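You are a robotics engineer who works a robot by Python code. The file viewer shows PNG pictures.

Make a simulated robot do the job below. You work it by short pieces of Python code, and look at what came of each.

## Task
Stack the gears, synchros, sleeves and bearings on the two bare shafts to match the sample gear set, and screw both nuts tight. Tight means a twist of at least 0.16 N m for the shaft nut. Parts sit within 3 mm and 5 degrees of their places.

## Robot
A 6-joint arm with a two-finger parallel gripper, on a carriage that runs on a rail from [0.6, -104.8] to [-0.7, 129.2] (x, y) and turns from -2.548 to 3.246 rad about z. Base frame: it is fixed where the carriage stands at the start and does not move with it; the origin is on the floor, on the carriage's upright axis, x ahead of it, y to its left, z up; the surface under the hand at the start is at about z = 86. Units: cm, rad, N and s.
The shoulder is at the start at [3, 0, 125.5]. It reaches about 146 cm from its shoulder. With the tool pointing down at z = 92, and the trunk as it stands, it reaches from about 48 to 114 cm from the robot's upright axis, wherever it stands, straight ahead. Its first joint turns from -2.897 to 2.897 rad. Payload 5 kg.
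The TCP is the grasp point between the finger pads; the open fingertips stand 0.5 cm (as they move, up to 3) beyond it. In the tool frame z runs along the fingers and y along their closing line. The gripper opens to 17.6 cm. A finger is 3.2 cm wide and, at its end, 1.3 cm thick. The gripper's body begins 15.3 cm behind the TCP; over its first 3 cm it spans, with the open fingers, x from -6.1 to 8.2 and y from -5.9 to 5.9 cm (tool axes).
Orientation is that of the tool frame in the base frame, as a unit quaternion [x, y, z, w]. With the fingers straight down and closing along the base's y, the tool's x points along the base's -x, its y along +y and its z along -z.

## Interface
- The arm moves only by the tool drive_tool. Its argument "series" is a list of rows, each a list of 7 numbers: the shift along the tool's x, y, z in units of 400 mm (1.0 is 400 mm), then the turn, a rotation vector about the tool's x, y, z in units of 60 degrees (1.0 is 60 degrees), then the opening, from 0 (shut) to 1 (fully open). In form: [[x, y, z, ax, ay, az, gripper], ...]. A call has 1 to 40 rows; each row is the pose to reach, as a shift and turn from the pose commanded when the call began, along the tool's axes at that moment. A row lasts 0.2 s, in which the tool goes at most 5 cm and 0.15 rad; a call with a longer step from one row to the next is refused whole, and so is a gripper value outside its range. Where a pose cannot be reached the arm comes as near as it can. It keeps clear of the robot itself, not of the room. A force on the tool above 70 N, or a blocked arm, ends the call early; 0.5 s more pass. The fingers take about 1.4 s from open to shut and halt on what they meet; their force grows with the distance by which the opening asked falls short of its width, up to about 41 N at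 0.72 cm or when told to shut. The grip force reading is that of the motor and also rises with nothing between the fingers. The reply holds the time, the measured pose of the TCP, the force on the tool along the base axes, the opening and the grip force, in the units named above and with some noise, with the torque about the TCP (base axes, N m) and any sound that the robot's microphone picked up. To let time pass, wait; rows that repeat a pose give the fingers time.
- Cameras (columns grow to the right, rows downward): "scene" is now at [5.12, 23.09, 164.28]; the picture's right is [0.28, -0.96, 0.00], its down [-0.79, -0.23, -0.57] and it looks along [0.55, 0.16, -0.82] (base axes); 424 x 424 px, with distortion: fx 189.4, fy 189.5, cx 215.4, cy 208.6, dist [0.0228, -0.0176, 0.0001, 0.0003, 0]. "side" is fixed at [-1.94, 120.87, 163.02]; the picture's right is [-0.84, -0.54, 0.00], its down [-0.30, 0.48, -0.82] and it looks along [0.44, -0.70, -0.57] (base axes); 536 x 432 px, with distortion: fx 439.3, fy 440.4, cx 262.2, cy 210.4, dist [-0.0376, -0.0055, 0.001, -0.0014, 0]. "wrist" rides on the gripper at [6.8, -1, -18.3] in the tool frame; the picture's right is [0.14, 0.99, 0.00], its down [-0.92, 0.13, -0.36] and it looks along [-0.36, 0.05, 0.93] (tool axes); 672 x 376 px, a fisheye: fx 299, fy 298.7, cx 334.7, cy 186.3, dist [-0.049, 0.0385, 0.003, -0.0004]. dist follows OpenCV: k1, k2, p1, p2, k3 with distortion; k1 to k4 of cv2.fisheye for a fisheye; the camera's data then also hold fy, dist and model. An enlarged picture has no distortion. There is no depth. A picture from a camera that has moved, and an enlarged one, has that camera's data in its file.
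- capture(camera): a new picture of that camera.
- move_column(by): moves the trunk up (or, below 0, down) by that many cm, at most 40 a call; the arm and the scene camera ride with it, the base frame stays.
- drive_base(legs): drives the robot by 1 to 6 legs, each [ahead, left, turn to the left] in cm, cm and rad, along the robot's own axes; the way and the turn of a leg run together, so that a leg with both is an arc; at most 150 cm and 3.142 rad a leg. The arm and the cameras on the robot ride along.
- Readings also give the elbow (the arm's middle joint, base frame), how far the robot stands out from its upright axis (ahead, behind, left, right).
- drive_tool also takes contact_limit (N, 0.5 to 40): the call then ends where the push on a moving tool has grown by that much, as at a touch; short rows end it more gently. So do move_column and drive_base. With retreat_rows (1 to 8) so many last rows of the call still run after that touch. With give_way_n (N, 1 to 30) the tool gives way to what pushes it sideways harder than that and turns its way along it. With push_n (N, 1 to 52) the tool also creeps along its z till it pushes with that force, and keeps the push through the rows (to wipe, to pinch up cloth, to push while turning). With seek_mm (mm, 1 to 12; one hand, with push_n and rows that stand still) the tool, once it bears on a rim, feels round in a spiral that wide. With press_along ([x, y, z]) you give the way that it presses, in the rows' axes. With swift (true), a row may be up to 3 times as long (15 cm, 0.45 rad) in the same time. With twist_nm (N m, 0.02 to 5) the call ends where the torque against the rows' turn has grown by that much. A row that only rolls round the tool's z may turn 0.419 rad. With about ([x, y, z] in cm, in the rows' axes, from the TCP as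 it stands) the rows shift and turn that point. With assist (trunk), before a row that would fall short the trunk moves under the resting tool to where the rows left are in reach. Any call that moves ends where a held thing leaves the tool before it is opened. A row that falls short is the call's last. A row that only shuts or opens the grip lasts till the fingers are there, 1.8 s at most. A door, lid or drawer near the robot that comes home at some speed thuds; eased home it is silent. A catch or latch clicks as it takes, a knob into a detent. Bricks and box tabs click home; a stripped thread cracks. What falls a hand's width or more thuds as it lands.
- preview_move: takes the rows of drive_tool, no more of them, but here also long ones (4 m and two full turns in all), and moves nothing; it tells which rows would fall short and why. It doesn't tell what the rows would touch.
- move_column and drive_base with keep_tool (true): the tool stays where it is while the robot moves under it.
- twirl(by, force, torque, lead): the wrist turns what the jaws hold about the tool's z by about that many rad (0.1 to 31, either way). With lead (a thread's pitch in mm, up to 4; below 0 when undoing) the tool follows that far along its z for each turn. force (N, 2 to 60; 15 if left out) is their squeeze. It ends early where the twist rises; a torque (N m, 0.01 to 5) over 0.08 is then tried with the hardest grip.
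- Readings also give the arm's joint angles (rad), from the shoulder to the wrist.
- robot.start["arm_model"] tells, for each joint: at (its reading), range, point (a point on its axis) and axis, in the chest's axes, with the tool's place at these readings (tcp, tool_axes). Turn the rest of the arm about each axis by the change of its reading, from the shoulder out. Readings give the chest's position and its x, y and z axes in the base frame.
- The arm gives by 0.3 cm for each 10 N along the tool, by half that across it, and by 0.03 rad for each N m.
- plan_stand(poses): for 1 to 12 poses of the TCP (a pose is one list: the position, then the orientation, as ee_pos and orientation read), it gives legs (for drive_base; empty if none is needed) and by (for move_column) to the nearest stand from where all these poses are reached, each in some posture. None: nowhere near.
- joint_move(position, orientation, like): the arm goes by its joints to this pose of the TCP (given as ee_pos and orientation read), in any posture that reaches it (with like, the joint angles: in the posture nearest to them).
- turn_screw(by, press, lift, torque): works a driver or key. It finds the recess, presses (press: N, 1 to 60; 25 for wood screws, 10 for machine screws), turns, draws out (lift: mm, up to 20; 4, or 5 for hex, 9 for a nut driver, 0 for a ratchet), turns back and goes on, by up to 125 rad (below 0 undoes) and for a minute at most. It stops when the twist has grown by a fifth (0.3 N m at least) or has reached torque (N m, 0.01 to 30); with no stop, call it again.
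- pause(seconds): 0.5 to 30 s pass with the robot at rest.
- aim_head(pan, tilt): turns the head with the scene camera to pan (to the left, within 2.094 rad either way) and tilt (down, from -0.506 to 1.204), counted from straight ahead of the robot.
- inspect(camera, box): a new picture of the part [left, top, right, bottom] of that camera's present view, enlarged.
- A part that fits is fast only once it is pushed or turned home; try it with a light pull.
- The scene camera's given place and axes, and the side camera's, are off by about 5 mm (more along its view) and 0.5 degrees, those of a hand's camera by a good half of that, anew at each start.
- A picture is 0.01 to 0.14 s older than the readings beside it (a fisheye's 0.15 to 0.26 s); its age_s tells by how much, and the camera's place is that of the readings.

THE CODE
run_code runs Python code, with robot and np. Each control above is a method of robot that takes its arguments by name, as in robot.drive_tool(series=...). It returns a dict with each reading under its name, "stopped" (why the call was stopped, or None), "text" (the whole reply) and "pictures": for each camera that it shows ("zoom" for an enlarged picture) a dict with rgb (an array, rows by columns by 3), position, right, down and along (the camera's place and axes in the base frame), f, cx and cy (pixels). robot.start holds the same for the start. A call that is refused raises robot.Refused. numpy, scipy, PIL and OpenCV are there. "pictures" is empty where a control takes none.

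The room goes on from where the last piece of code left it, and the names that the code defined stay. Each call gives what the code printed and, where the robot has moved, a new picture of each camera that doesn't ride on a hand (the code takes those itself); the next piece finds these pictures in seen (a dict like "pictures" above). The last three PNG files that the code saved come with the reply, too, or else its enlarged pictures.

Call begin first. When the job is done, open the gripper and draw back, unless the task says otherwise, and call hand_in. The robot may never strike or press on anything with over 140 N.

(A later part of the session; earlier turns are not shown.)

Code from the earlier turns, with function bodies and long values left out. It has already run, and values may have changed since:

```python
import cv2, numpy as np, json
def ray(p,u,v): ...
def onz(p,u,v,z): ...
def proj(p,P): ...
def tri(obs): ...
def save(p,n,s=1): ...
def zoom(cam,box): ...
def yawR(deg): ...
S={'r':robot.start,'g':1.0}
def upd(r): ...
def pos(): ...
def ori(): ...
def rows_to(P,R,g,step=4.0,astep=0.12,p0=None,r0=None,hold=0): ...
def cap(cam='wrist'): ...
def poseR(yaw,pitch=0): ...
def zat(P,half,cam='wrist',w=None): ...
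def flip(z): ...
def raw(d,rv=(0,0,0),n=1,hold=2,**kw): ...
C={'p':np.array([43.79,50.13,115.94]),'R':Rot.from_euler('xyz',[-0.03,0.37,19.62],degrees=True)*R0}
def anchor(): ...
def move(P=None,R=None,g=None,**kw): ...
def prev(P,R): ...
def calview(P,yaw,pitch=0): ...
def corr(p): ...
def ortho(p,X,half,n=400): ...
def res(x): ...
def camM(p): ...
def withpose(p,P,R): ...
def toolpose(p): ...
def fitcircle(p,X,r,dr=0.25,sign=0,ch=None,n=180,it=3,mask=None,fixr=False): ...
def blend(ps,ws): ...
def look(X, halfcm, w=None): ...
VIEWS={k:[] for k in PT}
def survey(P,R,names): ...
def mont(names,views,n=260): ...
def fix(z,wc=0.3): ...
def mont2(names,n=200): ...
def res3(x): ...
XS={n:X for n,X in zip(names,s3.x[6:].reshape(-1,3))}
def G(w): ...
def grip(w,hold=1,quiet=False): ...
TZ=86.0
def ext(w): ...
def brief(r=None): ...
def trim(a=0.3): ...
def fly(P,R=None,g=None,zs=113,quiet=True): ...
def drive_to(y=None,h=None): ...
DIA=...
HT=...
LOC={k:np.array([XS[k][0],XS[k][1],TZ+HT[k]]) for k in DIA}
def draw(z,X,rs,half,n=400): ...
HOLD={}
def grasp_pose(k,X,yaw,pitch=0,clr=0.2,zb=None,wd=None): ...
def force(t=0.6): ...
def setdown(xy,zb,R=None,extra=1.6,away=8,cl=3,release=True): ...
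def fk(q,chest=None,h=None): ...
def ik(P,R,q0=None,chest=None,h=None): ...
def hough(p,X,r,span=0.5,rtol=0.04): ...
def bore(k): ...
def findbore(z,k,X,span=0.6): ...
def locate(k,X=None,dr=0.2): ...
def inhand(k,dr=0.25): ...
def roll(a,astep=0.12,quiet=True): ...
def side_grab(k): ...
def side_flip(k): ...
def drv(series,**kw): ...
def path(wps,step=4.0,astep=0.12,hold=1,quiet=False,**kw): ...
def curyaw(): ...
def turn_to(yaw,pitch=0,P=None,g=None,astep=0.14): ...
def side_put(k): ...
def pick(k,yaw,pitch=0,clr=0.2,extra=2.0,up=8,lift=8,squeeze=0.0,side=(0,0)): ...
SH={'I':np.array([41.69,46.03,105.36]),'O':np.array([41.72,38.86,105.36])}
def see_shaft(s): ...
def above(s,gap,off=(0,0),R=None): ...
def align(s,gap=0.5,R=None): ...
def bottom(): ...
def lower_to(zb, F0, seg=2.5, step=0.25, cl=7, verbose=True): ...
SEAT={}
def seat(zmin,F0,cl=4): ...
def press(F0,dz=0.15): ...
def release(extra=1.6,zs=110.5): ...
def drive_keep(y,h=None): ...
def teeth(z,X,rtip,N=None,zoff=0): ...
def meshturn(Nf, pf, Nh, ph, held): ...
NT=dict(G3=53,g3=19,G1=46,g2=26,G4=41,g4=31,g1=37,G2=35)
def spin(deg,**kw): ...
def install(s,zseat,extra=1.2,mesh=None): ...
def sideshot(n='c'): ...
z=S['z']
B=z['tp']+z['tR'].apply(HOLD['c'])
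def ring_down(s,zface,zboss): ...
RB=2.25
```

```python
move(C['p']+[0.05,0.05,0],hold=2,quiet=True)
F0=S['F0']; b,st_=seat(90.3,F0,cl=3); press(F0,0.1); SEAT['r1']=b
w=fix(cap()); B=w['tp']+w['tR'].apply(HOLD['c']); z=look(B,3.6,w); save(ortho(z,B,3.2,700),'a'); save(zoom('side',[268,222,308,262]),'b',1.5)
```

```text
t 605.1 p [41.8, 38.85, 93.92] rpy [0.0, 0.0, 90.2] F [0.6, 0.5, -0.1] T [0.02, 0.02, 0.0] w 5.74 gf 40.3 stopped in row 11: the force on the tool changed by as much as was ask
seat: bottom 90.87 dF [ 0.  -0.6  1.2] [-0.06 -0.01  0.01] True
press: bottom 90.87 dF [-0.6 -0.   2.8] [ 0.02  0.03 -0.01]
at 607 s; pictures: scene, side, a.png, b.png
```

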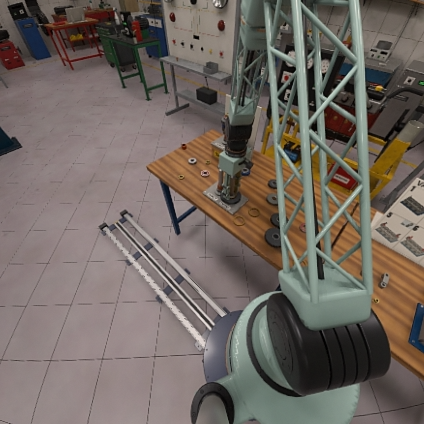

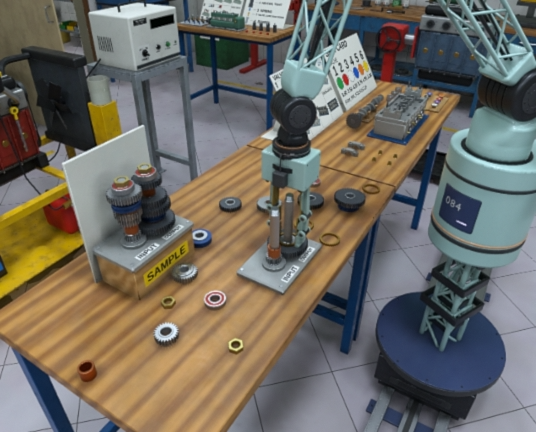

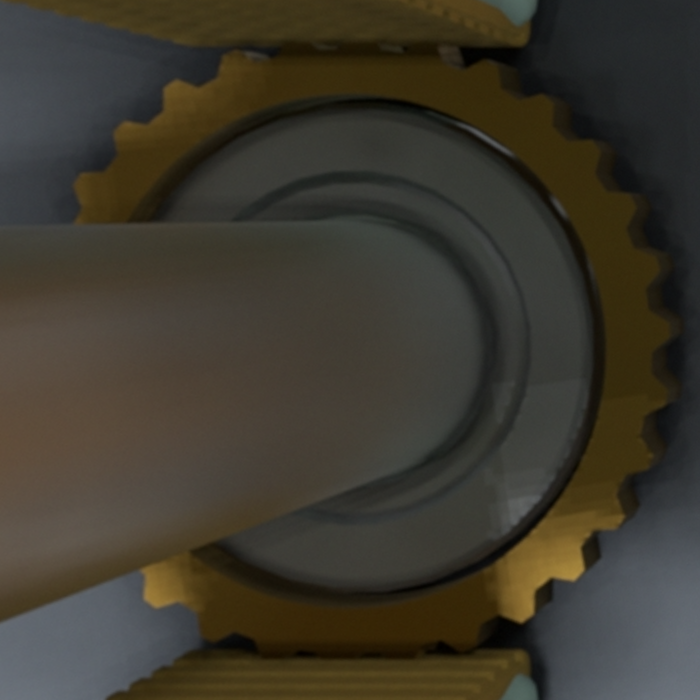

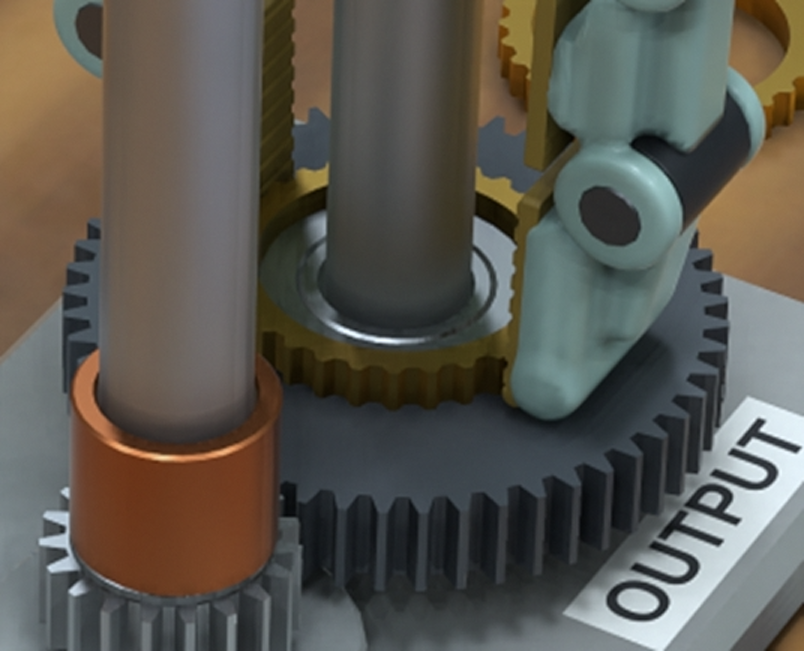

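```python
release(extra=1.2)
fly([64,42,108],poseR(90,10),G(8.6),zs=111)
pick('hub1',90,10,clr=0.4,side=(-1,-3)); save(S['im'],'a')
move(C['p']+[-4,-3,6],step=2,quiet=True)
install('O',91.22); save(S['im'],'b'); sideshot()
```

```text
t 612.4 p [41.74, 38.86, 110.24] rpy [0.1, -0.1, 90.2] F [0.4, -0.2, 0.1] T [0.03, -0.01, -0.01] w 7.22 gf 0.0 
locate hub1 [65.43 47.24 88.35] r 1.291 q 0.97 moved [-0.07  0.14]
locate hub1 [65.37 47.17 88.35] r 1.286 q 0.94 moved [-0.06 -0.07]
locate hub1 [65.38 47.21 88.35] r 1.247 q 0.76 moved [-0.02  0.  ]
t 624.4 p [65.41, 46.74, 89.62] rpy [0.1, -10.3, 90.1] F [0.8, 0.5, -0.2] T [-0.02, 0.0, -0.02] w 6.68 gf 40.2 
t 626.8 p [64.18, 43.56, 97.67] rpy [0.1, -10.1, 90.1] F [-0.4, 0.2, -3.7] T [-0.07, 0.05, 0.01] w 6.68 gf 40.5 
inhand hub1 [-0.27  0.01  1.31] shift [-0.03  0.01  0.01] r 1.285 q 1.01
inhand hub1 [-0.27  0.02  1.31] shift [-0.  0.  0.] r 1.283 q 0.96
shaft O [ 41.72  38.82 105.36] r 0.908 q 0.74 d [-0.   -0.04]
t 634.7 p [41.83, 38.45, 109.51] rpy [0.1, -10.0, 90.1] F [-0.3, 0.9, -4.1] T [-0.01, 0.01, 0.01] w 6.68 gf 40.3 
bore [ 41.82  38.97 108.31] minus shaft [0.1  0.11 2.95]
  bottom 104.72 dF [-0.8  0.2  0.9] T [-0.01  0.03  0.03] 
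  bottom 103.68 dF [-1.7 -1.3  2.7] T [-0.07  0.07 -0.02] 
  bottom 102.33 dF [-0.3 -0.1  0.4] T [-0.05 -0.01  0.03] 
t 648.7 p [41.87, 38.4, 103.19] rpy [0.1, -10.0, 90.2] F [-1.3, 0.1, -4.5] T [-0.03, 0.07, 0.02] w 6.68 gf 39.6 stopped in row 12: the force on the tool changed by as much as was ask
  bottom 99.69 dF [-2.2  1.8 -1.2] T [-0.05  0.05  0.01] stop
  bottom 96.73 dF [-0.4 -0.7 -0.7] T [-0.03  0.01 -0.01] 
  bottom 93.76 dF [-3.1 -2.8 -1. ] T [0.04 0.01 0.03] 
  bottom 92.07 dF [-0.4 -1.2 -0.2] T [-0.01 -0.02  0.02] 
t 662.4 p [41.76, 38.47, 94.85] rpy [0.1, -10.0, 90.1] F [-0.1, -0.6, -3.6] T [-0.02, 0.01, 0.01] w 6.68 gf 39.9 stopped in row 13: the force on the tool changed by as much as was ask
seat: bottom 91.25 dF [-0.3 -0.9  0.7] [-0.06 -0.03 -0.03] True
press: bottom 91.25 dF [-2.1  0.9  3.5] [-0.03 -0.01 -0.02]
expected 91.22 got 91.25
t 670.2 p [41.67, 38.48, 110.57] rpy [0.1, -10.0, 90.1] F [0.0, -1.3, -0.2] T [0.01, 0.02, -0.01] w 8.24 gf 0.2
at 670 s; pictures: scene, side, a.png, b.png, c.png
```

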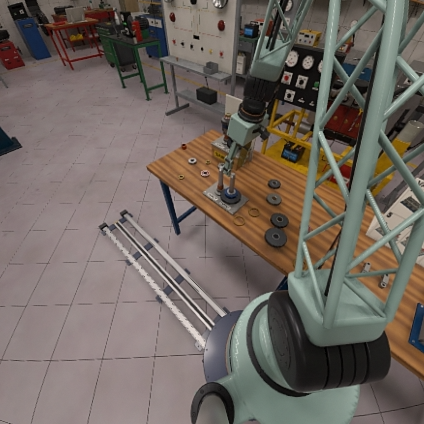

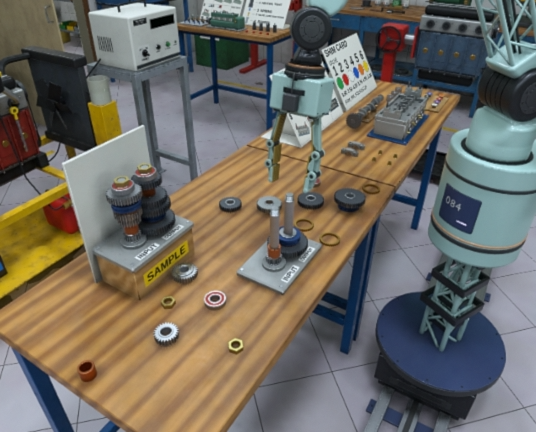

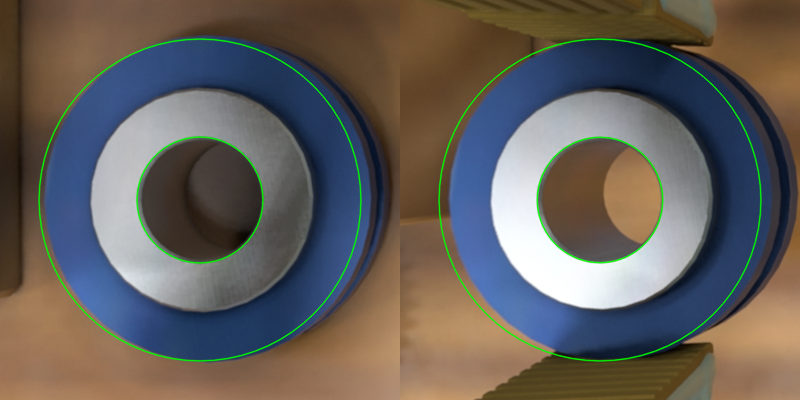

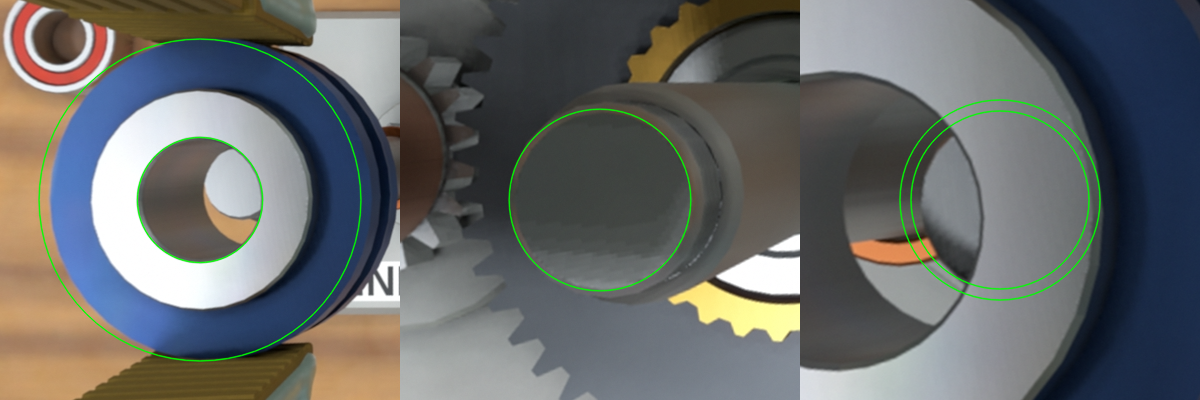

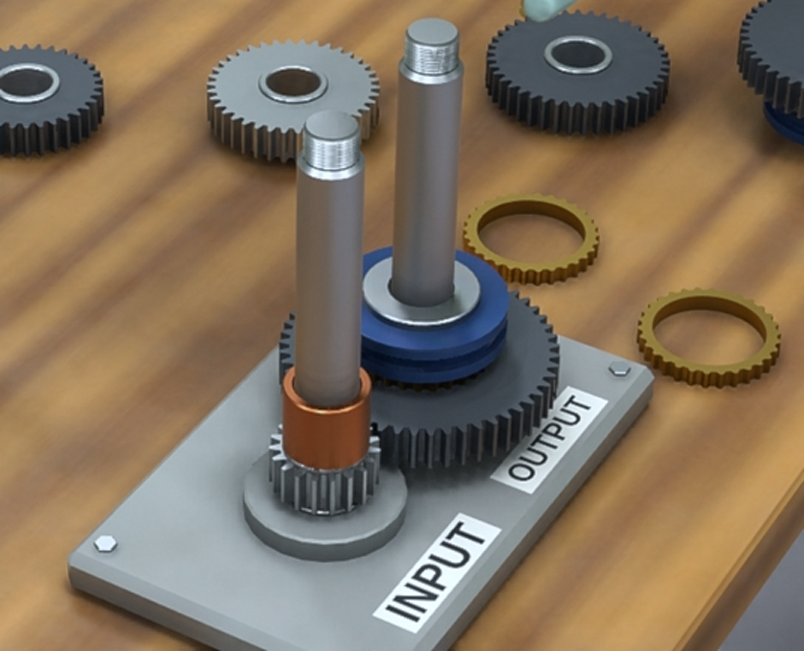

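```python
move(C['p']+[0,0,2],yawR(90),quiet=True)
drive_keep(-44,1.15)
fly([34.63,26.94,104],yawR(90),G(7.8),zs=112)
pick('r2',90,0,clr=0.12); save(S['im'],'b')
d=ring_down('O',93.25,93.65); save(S['im'],'a')
```

```text
t 678.5 p [41.71, 38.38, 112.56] rpy [0.2, -0.2, 90.2] F [-0.4, 0.4, -0.3] T [0.02, 0.02, -0.02] w 8.24 gf 0.0 
[0.32, -43.75, 125.5] [0.03, -43.81, 1.148]
locate r2 [34.52 27.   86.7 ] r 2.351 q 0.69 moved [-0.1   0.07]
locate r2 [34.59 26.94 86.7 ] r 2.353 q 0.78 moved [ 0.06 -0.06]
locate r2 [34.52 26.96 86.7 ] r 2.348 q 0.81 moved [-0.03 -0.02]
t 689.3 p [34.64, 26.97, 89.12] rpy [0.0, -0.2, 89.8] F [0.7, 0.1, -0.2] T [0.01, -0.06, -0.04] w 5.76 gf 40.3 
t 691.6 p [34.45, 26.87, 97.22] rpy [0.0, -0.2, 89.8] F [-0.3, -0.5, -1.1] T [-0.01, -0.01, -0.01] w 5.76 gf 39.4 
inhand r2 [0.03 0.01 2.41] shift [ 0.02 -0.03 -0.  ] r 2.344 q 0.96
inhand r2 [0.03 0.01 2.41] shift [-0. -0.  0.] r 2.344 q 0.92
t 703.6 p [41.66, 38.84, 97.25] rpy [0.0, 0.0, 89.8] F [-0.9, 0.9, 0.0] T [0.0, 0.02, 0.01] w 5.76 gf 40.0 
ring [41.67 38.84 94.76] 0.69 boss [41.72 38.98 93.65] 0.32 d [0.05 0.13]
at 704 s; pictures: scene, side, b.png, a.png
```

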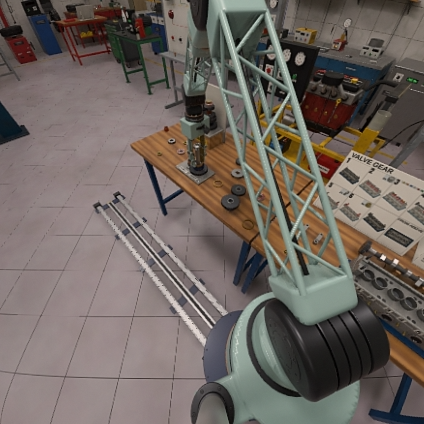

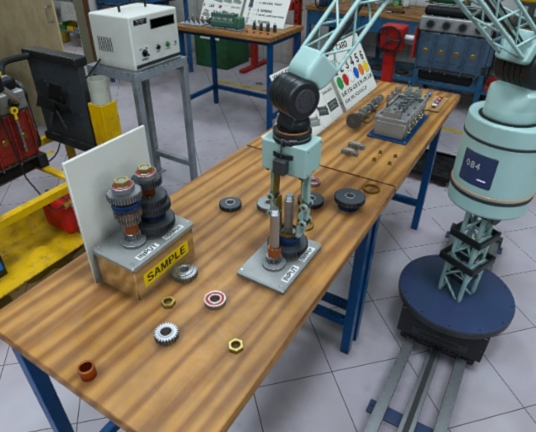

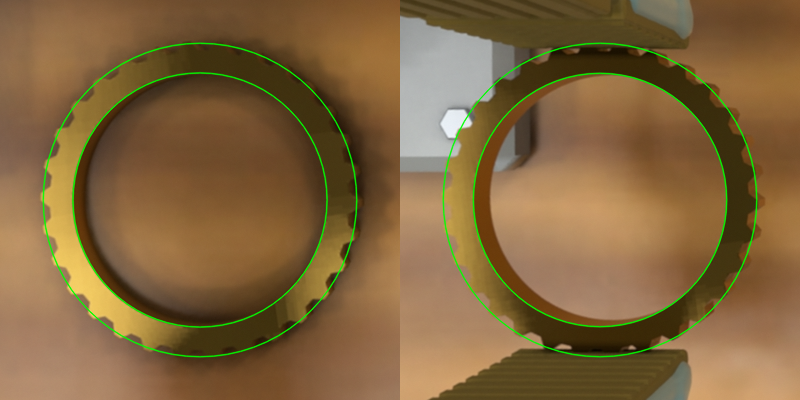

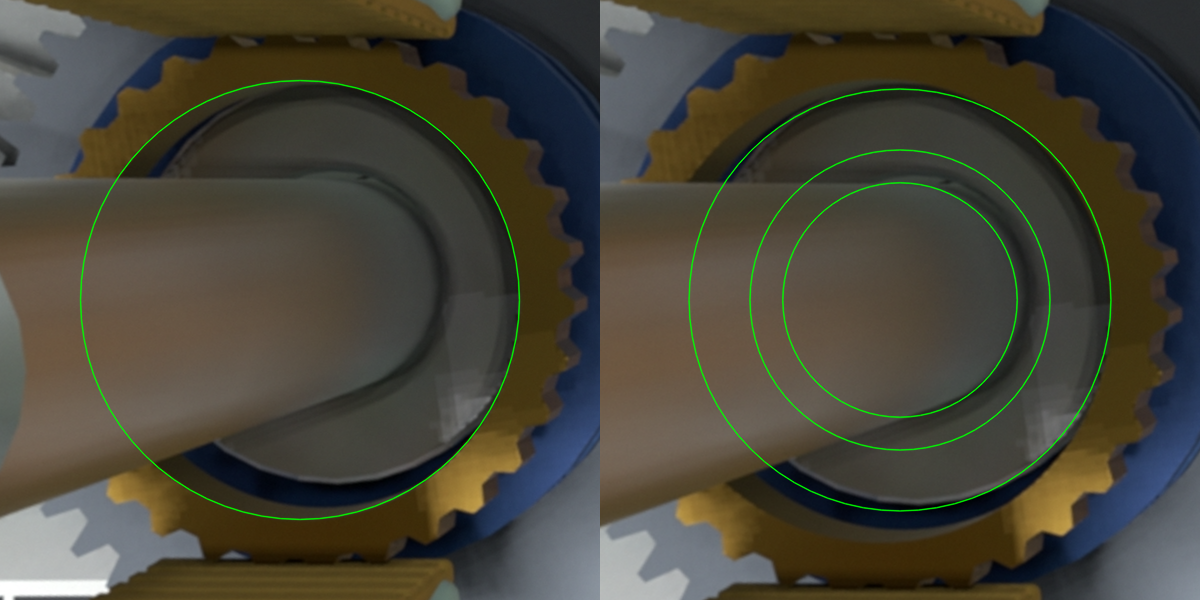

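```python
def ring_check(s,zboss):
    k=HOLD['k']; upd(robot.pause(seconds=0.5)); w=fix(cap()); B=w['tp']+w['tR'].apply(HOLD['c']); z=look(B,3.6,w)
    Bf,r_,q=findbore(z,k,B,0.3); Xc=np.array([Bf[0],Bf[1],zboss]); print('ring',Bf.round(2))
    S['im']=draw(z,Xc,[2.25,1.6,1.25],3.0,750); S['z']=z
move(C['p']+[0.13,0.03,-0.2],hold=2,quiet=True)
ring_check('O',93.65); save(S['im'],'a')
F0=S['F0']; b,st_=seat(92.8,F0,cl=3); press(F0,0.1); SEAT['r2']=b
ring_check('O',93.65); save(S['im'],'b'); save(zoom('side',[268,217,308,257]),'c',1.5)
```

```text
ring [41.78 38.82 94.54]
t 708.0 p [41.89, 38.79, 96.36] rpy [0.0, 0.0, 89.8] F [0.0, 0.1, -0.2] T [0.03, 0.0, -0.03] w 5.76 gf 40.5 stopped in row 11: the force on the tool changed by as much as was ask
seat: bottom 93.25 dF [0.2 1.  1.1] [ 0.01  0.02 -0.02] True
press: bottom 93.25 dF [0.2 0.2 4.1] [ 0.01 -0.01 -0.01]
ring [41.88 38.83 93.97]
at 710 s; pictures: scene, side, a.png, b.png, c.png
```

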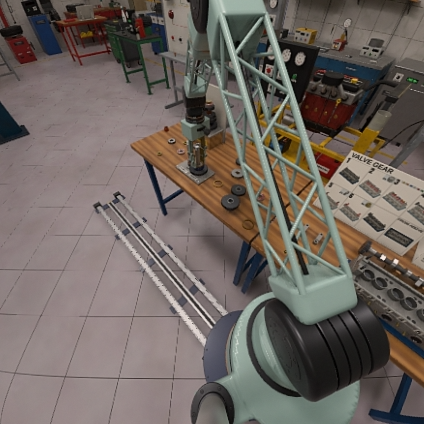

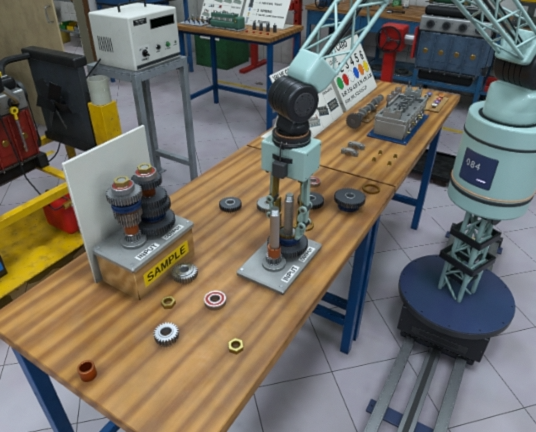

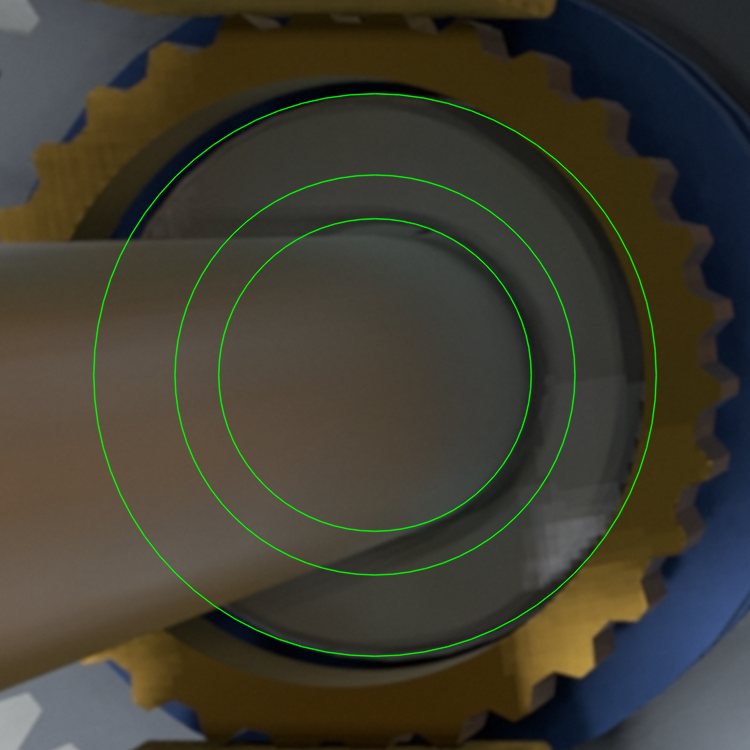

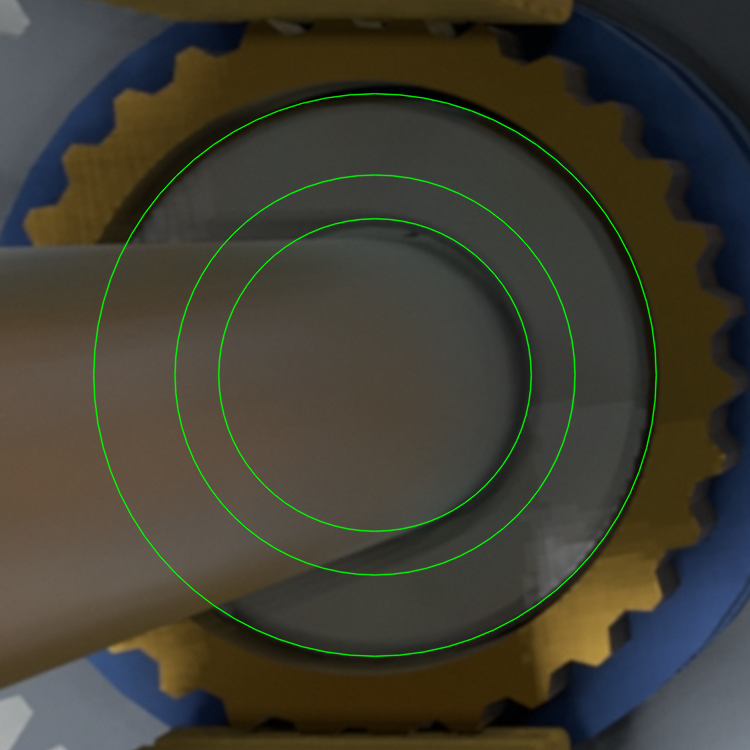

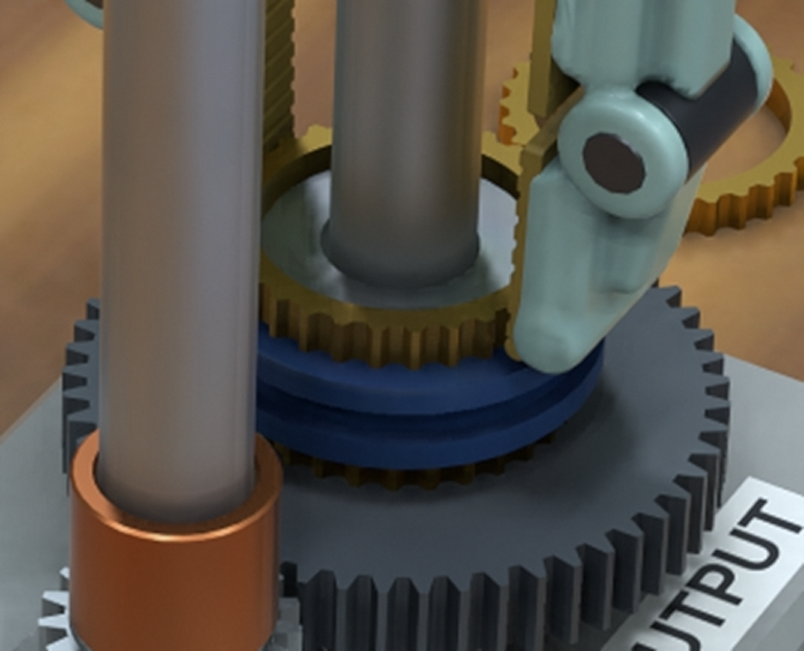

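```python
release(extra=1.2)
LOC['G1']=np.array([36.6,8.31,90.55])
fly([36.6,8.3,104],yawR(90),G(11.6),zs=111)
pick('G1',90,0,clr=0.55); save(S['im'],'a')
install('O',93.62); save(S['im'],'b'); sideshot()
```

```text
t 715.7 p [41.93, 38.98, 110.52] rpy [0.0, 0.0, 89.8] F [0.1, -0.7, 0.0] T [0.03, 0.04, -0.01] w 7.24 gf 0.1 
locate G1 [36.75  8.39 90.55] r 1.27 q 0.83 moved [0.15 0.08]
locate G1 [36.6   8.38 90.55] r 1.225 q 0.82 moved [-0.15 -0.01]
locate G1 [36.67  8.37 90.55] r 1.213 q 1.0 moved [-0.01 -0.01]
t 727.8 p [36.74, 8.44, 91.46] rpy [-0.1, -0.1, 89.8] F [-0.6, 0.1, -0.3] T [0.01, 0.02, -0.01] w 9.15 gf 40.5 
t 730.0 p [36.72, 8.28, 99.65] rpy [0.1, 0.1, 89.8] F [0.0, 0.7, -8.2] T [-0.03, 0.01, -0.02] w 9.15 gf 40.3 
inhand G1 [0.01 0.03 0.96] shift [-0.01 -0.   -0.  ] r 1.261 q 0.68
inhand G1 [0.05 0.01 0.96] shift [ 0.04 -0.02 -0.  ] r 1.227 q 0.82
shaft O [ 41.74  38.91 105.36] r 0.889 q 1.01 d [0.02 0.05]
t 738.0 p [41.73, 38.82, 109.04] rpy [0.1, -0.1, 89.8] F [0.2, -0.1, -7.8] T [0.01, -0.03, 0.0] w 9.15 gf 40.3 
bore [ 41.69  38.86 108.01] minus shaft [-0.03 -0.    2.65]
  bottom 104.63 dF [-0.4 -0.7 -0.6] T [0.02 0.01 0.  ] 
  bottom 103.42 dF [ 0.4 -1.1  0.2] T [-0.01 -0.04  0.  ] 
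  bottom 102.62 dF [-0.2  0.1  0.9] T [ 0.01  0.   -0.01] 
  bottom 102.41 dF [ 0.8 -1.7  1.5] T [-0.01  0.01  0.02] 
  bottom 99.44 dF [-0.2 -2.4  1.3] T [-0.04 -0.03  0.  ] 
  bottom 96.43 dF [ 0.  -0.7  0.5] T [-0.01  0.   -0.01] 
  bottom 94.38 dF [3.2 1.7 0.7] T [ 0.   -0.02  0.  ] 
t 764.1 p [41.79, 38.9, 96.7] rpy [0.0, 0.0, 89.8] F [0.1, -0.2, -8.9] T [-0.02, 0.03, 0.04] w 9.15 gf 39.6 stopped in row 14: the force on the tool changed by as much as was ask
seat: bottom 93.54 dF [ 0.4 -0.4  1.6] [ 0.05  0.03 -0.03] True
press: bottom 93.53 dF [1.  3.  3.7] [0.07 0.04 0.01]
expected 93.62 got 93.54
t 771.6 p [41.73, 38.69, 110.75] rpy [-0.2, -0.0, 89.8] F [0.4, 0.6, -0.5] T [0.01, 0.04, -0.03] w 10.66 gf 0.1
at 772 s; pictures: scene, side, a.png, b.png, c.png
```

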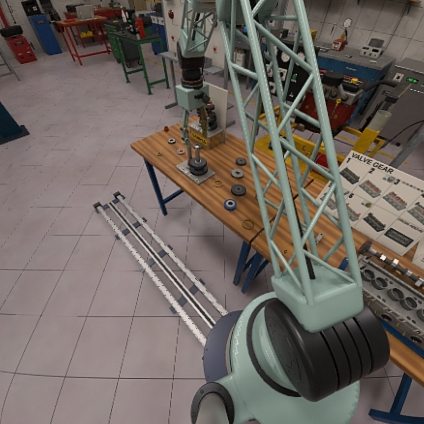

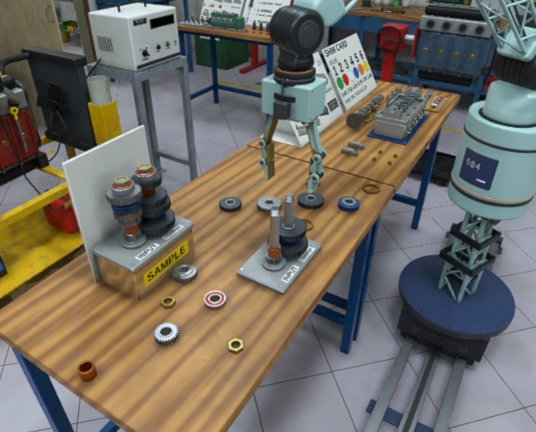

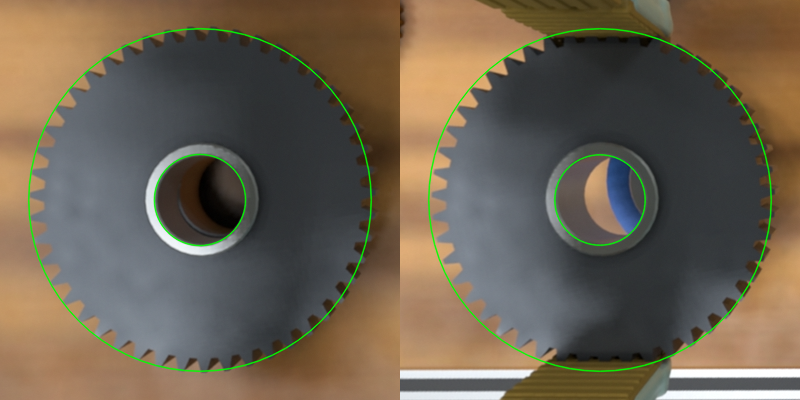

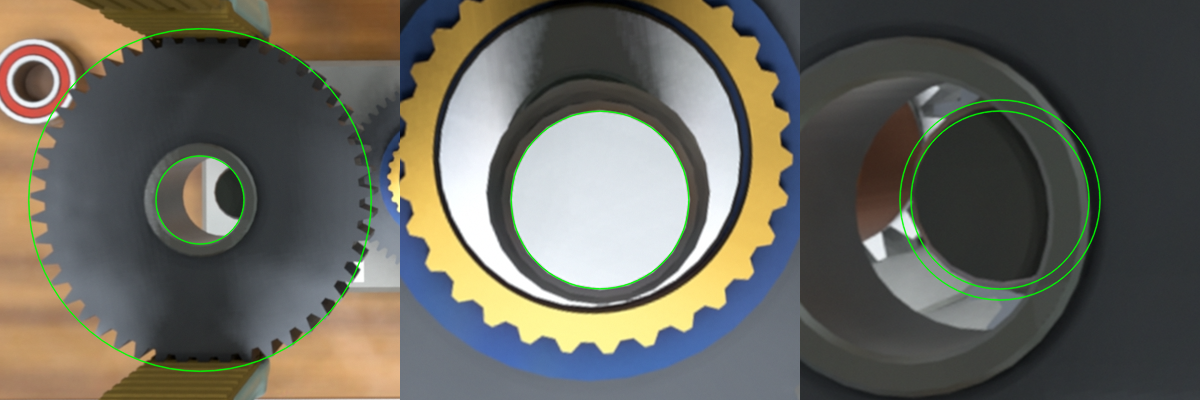

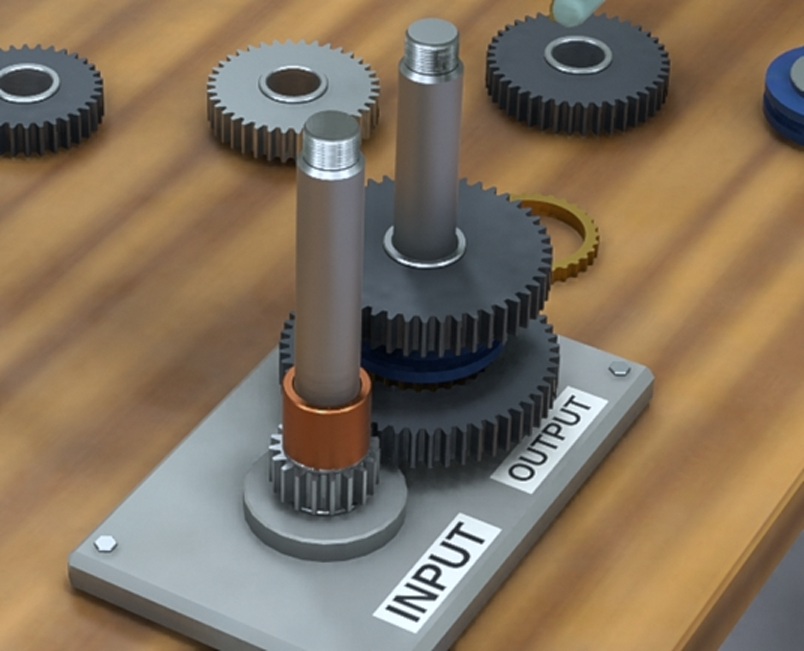

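```python
def teeth(z,X,rtip,N,zoff=0,far=False):
    X=np.array(X,float)+[0,0,zoff]; th=np.linspace(0,2*np.pi,1440,endpoint=False); im=cv2.GaussianBlur(z['rgb'],(0,0),0.8).astype(np.float32)
    def ring(r):
        uv=proj(z,np.stack([X[0]+r*np.cos(th),X[1]+r*np.sin(th),np.full_like(th,X[2])],1)).astype(np.float32)
        return cv2.remap(im,uv[None,:,0].copy(),uv[None,:,1].copy(),cv2.INTER_LINEAR)[0]
    base=ring(rtip-0.5)
    d=np.mean([np.minimum(np.linalg.norm(ring(rtip-o)-base,axis=1),25) for o in (0.14,0.2,0.26)],0)
    w=np.ones_like(th)
    if far:
        v=X[:2]-z['position'][:2]; w=np.clip(np.cos(th-np.arctan2(v[1],v[0]))-0.3,0,1)
    d=d-(d*w).sum()/w.sum(); F=lambda n:(-d*w*np.exp(-1j*n*th)).sum()/w.sum()
    f=F(N); ph=-np.angle(f)/N
    half=rtip+0.5; n=600; o=ortho(z,X,half,n)
    for i in range(N):
        a=ph+2*np.pi*i/N; x,y=(rtip-0.15)*np.cos(a),(rtip-0.15)*np.sin(a)
        cv2.circle(o,(int(round((n-1)/2-y/half*n/2)),int(round((n-1)/2-x/half*n/2))),2,(255,0,0),-1)
    print('teeth N',N,'phase deg',round(np.degrees(ph),2),'amp',[round(abs(F(n)),2) for n in (N-1,N,N+1)]); return ph,o
PH={}
def read_fixed(k,s,zface):
    move([SH[s][0]-1,SH[s][1]+6.8,113],yawR(90),hold=3,quiet=True); upd(robot.pause(seconds=0.5)); trim()
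    X=[SH[s][0],SH[s][1],zface]; z=look(X,NT[k]*0.1+0.8); PH[k],o=teeth(z,X,NT[k]*0.1+0.17,NT[k]); return o
def mesh_held(kf,s):
    k=HOLD['k']; c,q=inhand(k); z=S['z']; B=z['tp']+z['tR'].apply(c)
    ph,o=teeth(z,B,NT[k]*0.1+0.17,NT[k],zoff=-0.4 if k in('g4','G3') else -0.15,far=True)
    dy=meshturn(NT[kf],PH[kf],NT[k],ph,s); print('turn',round(dy,2)); spin(dy,quiet=True); return o
o1=read_fixed('G1','O',95.65)
drive_keep(-8,1.0)
fly([50.11,77.66,104],yawR(90),G(7.6),zs=112)
pick('g2',90,0,clr=0.25); save(S['im'],'a')
fly(above('I',2.5,(0,5)),zs=112)
o2=mesh_held('G1','I'); save(np.hstack([o1,o2]),'b')
```

```text
teeth N 46 phase deg -2.61 amp [np.float64(0.03), np.float64(0.6), np.float64(4.83)]
t 782.8 p [40.88, 45.75, 113.04] rpy [-0.1, -0.1, 90.3] F [-0.7, 0.2, -0.2] T [-0.01, -0.03, 0.03] w 10.66 gf 0.0 
[-0.02, -7.08, 125.42] [-0.2, -7.18, 0.999]
locate g2 [50.12 77.72 87.95] r 1.248 q 0.92 moved [0.01 0.06]
locate g2 [50.1  77.77 87.95] r 1.289 q 0.83 moved [-0.01  0.05]
locate g2 [50.11 77.76 87.95] r 1.287 q 0.92 moved [0.   0.01]
t 795.6 p [49.99, 77.7, 89.16] rpy [0.0, 0.0, 89.8] F [0.2, 0.4, 0.1] T [-0.02, 0.02, 0.04] w 4.78 gf 40.1 
t 797.8 p [50.06, 77.77, 97.21] rpy [0.2, 0.2, 89.9] F [0.0, 0.1, -2.1] T [0.01, 0.0, 0.02] w 4.78 gf 40.0 
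inhand g2 [-0.06  0.03  1.25] shift [-0.03  0.09  0.  ] r 1.293 q 1.01
inhand g2 [-0.07  0.01  1.25] shift [-0.02 -0.01 -0.  ] r 1.265 q 0.66
teeth N 26 phase deg -6.03 amp [np.float64(2.55), np.float64(2.18), np.float64(1.66)]
turn 4.38
at 803 s; pictures: scene, side, a.png, b.png
```

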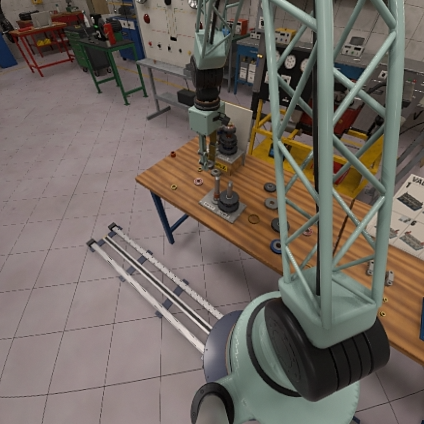

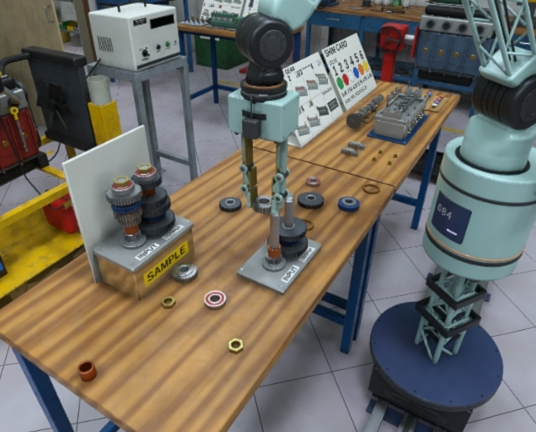

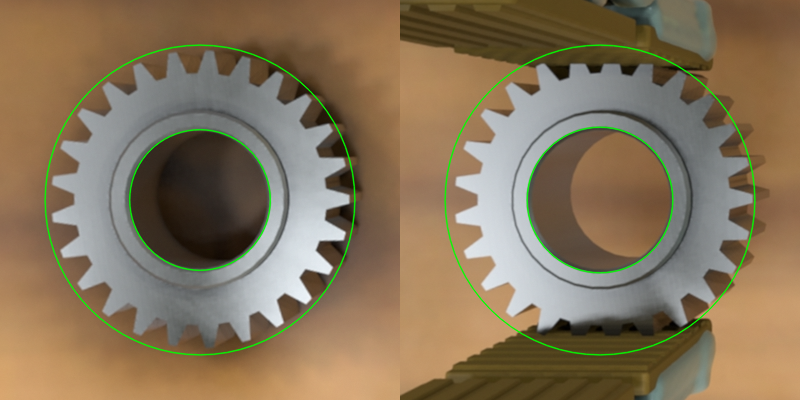

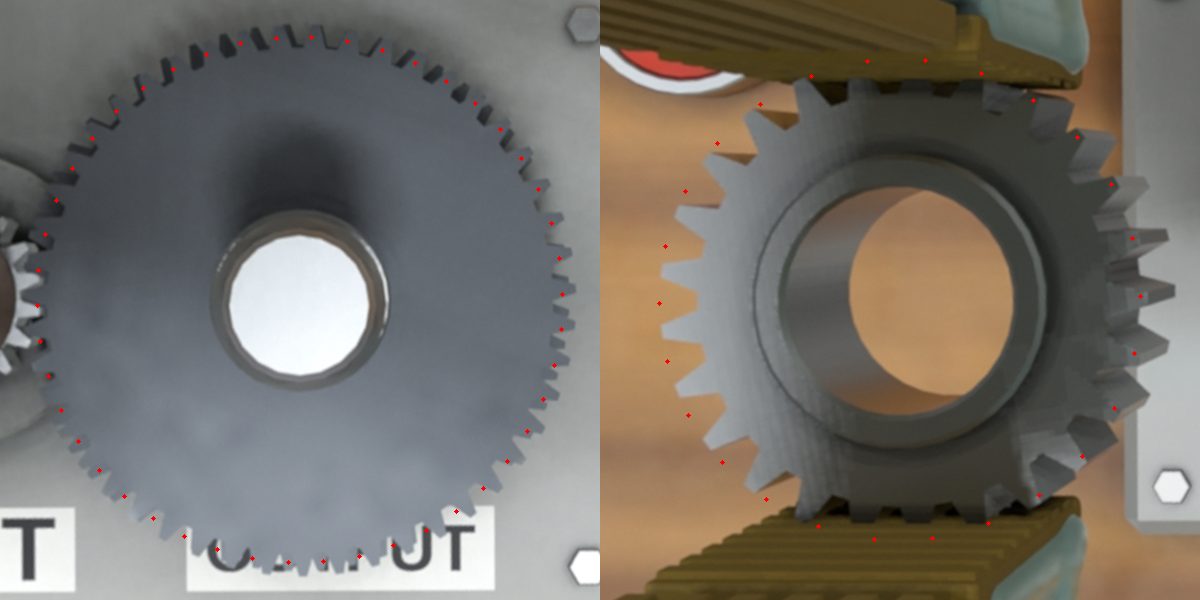

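```python
NT.update(G1=47,g2=25)
for k,v in (('G4',0),('g4',2),('g1',0),('G2',3),('G1',0),('g2',0)):
    X=XS[k].copy(); print(k,NT[k],end=' '); teeth(VIEWS[k][v],X,DIA[k]/2-0.03,NT[k],zoff=-0.35 if k in('g4','g1','G1') else -0.1)
def read_fixed(k,s,zface,go=True):
    if go: move([SH[s][0]-1,SH[s][1]+6.8,113],yawR(90),hold=3,quiet=True); upd(robot.pause(seconds=0.5)); trim()
    X=[SH[s][0],SH[s][1],zface]; z=look(X,NT[k]*0.1+0.8); PH[k],o=teeth(z,X,NT[k]*0.1+0.13,NT[k]); return o
move([40.7,47.5,114],yawR(90),hold=3,quiet=True); upd(robot.pause(seconds=0.5))
o1=read_fixed('G1','O',95.65,go=False)
o2=mesh_held('G1','I'); save(np.hstack([o1,o2]),'b')
```

```text
G4 41 teeth N 41 phase deg -1.76 amp [np.float64(2.15), np.float64(4.95), np.float64(2.81)]
g4 31 teeth N 31 phase deg -2.69 amp [np.float64(2.87), np.float64(0.36), np.float64(2.35)]
g1 37 teeth N 37 phase deg 1.92 amp [np.float64(0.87), np.float64(3.22), np.float64(3.74)]
G2 35 teeth N 35 phase deg -3.12 amp [np.float64(2.02), np.float64(3.85), np.float64(2.14)]
G1 47 teeth N 47 phase deg 2.97 amp [np.float64(2.49), np.float64(5.52), np.float64(2.14)]
g2 25 teeth N 25 phase deg -3.99 amp [np.float64(0.14), np.float64(3.73), np.float64(1.54)]
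teeth N 47 phase deg -3.25 amp [np.float64(0.57), np.float64(4.6), np.float64(1.67)]
inhand g2 [-0.03  0.02  1.25] shift [ 0.02 -0.01  0.  ] r 1.234 q 0.92
teeth N 25 phase deg -3.56 amp [np.float64(1.03), np.float64(1.25), np.float64(1.01)]
turn -4.04
at 807 s; pictures: scene, side, b.png
```

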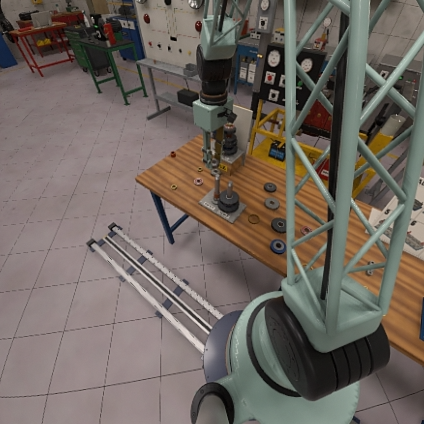

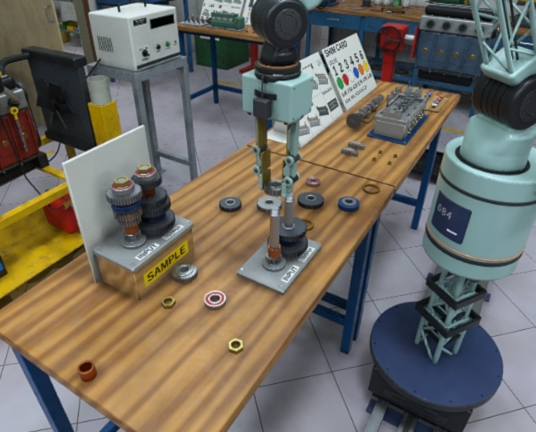

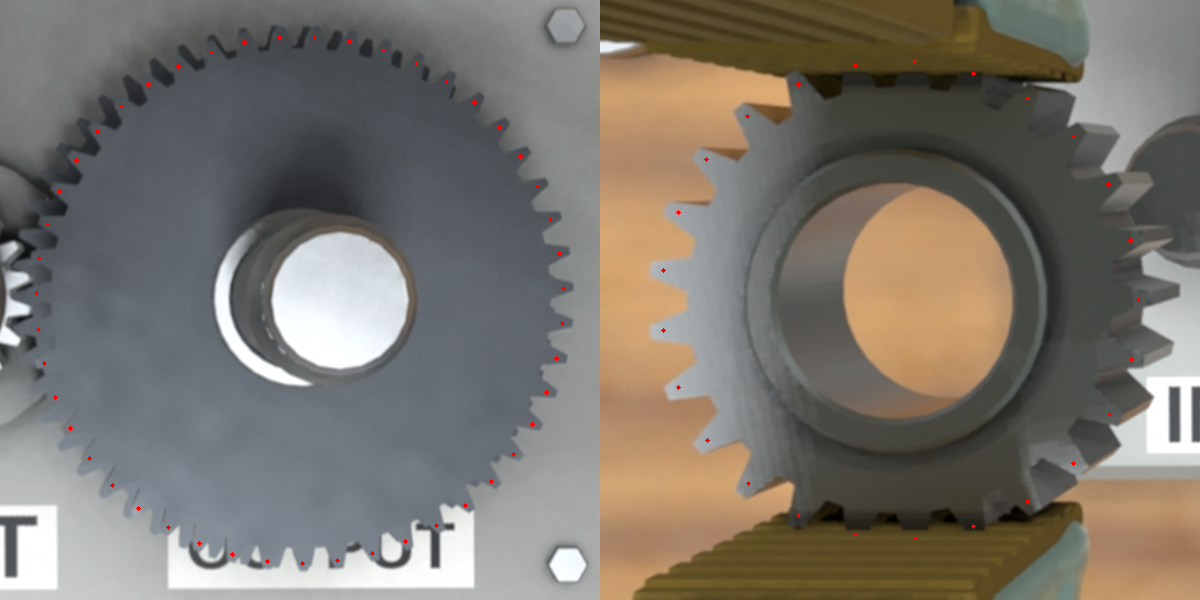

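```python
install('I',93.88); save(S['im'],'a')
def meshshot(zf,n='b'):
    move([41.7,49.5,114],yawR(90),hold=3,quiet=True); upd(robot.pause(seconds=0.5)); trim()
    z=look([41.7,42.5,zf],4); save(ortho(z,[41.7,42.5,zf],4,600),n)
meshshot(95.65); sideshot()
```

```text
inhand g2 [-0.07  0.02  1.25] shift [-0.02 -0.01 -0.  ] r 1.266 q 0.71
shaft I [ 41.69  46.09 105.36] r 0.885 q 1.01 d [-0.    0.06]
t 811.5 p [41.68, 45.93, 109.05] rpy [0.1, 0.2, 86.0] F [-1.0, 0.2, -1.2] T [0.0, -0.04, 0.0] w 4.78 gf 40.2 
bore [ 41.62  45.93 107.78] minus shaft [-0.07 -0.1   2.42]
  bottom 104.73 dF [-1.   0.5 -0.1] T [-0.01  0.01  0.01] 
  bottom 103.67 dF [0.2 3.  2.2] T [ 0.06 -0.04 -0.02] 
  bottom 102.38 dF [ 3.4  3.5 -0.4] T [ 0.03 -0.09 -0.01] 
  bottom 99.22 dF [ 1.5  2.6 -0.6] T [ 0.05 -0.05  0.01] 
  bottom 96.15 dF [ 0.2  1.  -1.4] T [-0.03  0.06  0.  ] 
  bottom 94.88 dF [-0.8  1.2 -0.4] T [0.03 0.   0.  ] 
  bottom 94.7 dF [-0.1  0.1 -0.8] T [0.02 0.   0.01] 
t 835.8 p [41.71, 46.11, 97.22] rpy [0.1, 0.1, 86.0] F [0.5, 0.3, -1.6] T [-0.02, 0.0, -0.01] w 4.78 gf 40.4 stopped in row 9: the force on the tool changed by as much as was aske
seat: bottom 94.05 dF [ 2.6  0.8 -1.2] [ 0.    0.02 -0.01] True
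press: bottom 93.94 dF [ 2.2  3.2 -0.4] [ 0.03 -0.03  0.  ]
expected 93.88 got 94.05
t 842.7 p [41.76, 45.91, 110.45] rpy [0.2, -0.1, 85.9] F [0.6, 0.3, 0.0] T [-0.04, 0.02, -0.02] w 6.25 gf 0.2
at 844 s; pictures: scene, side, a.png, b.png, c.png
```

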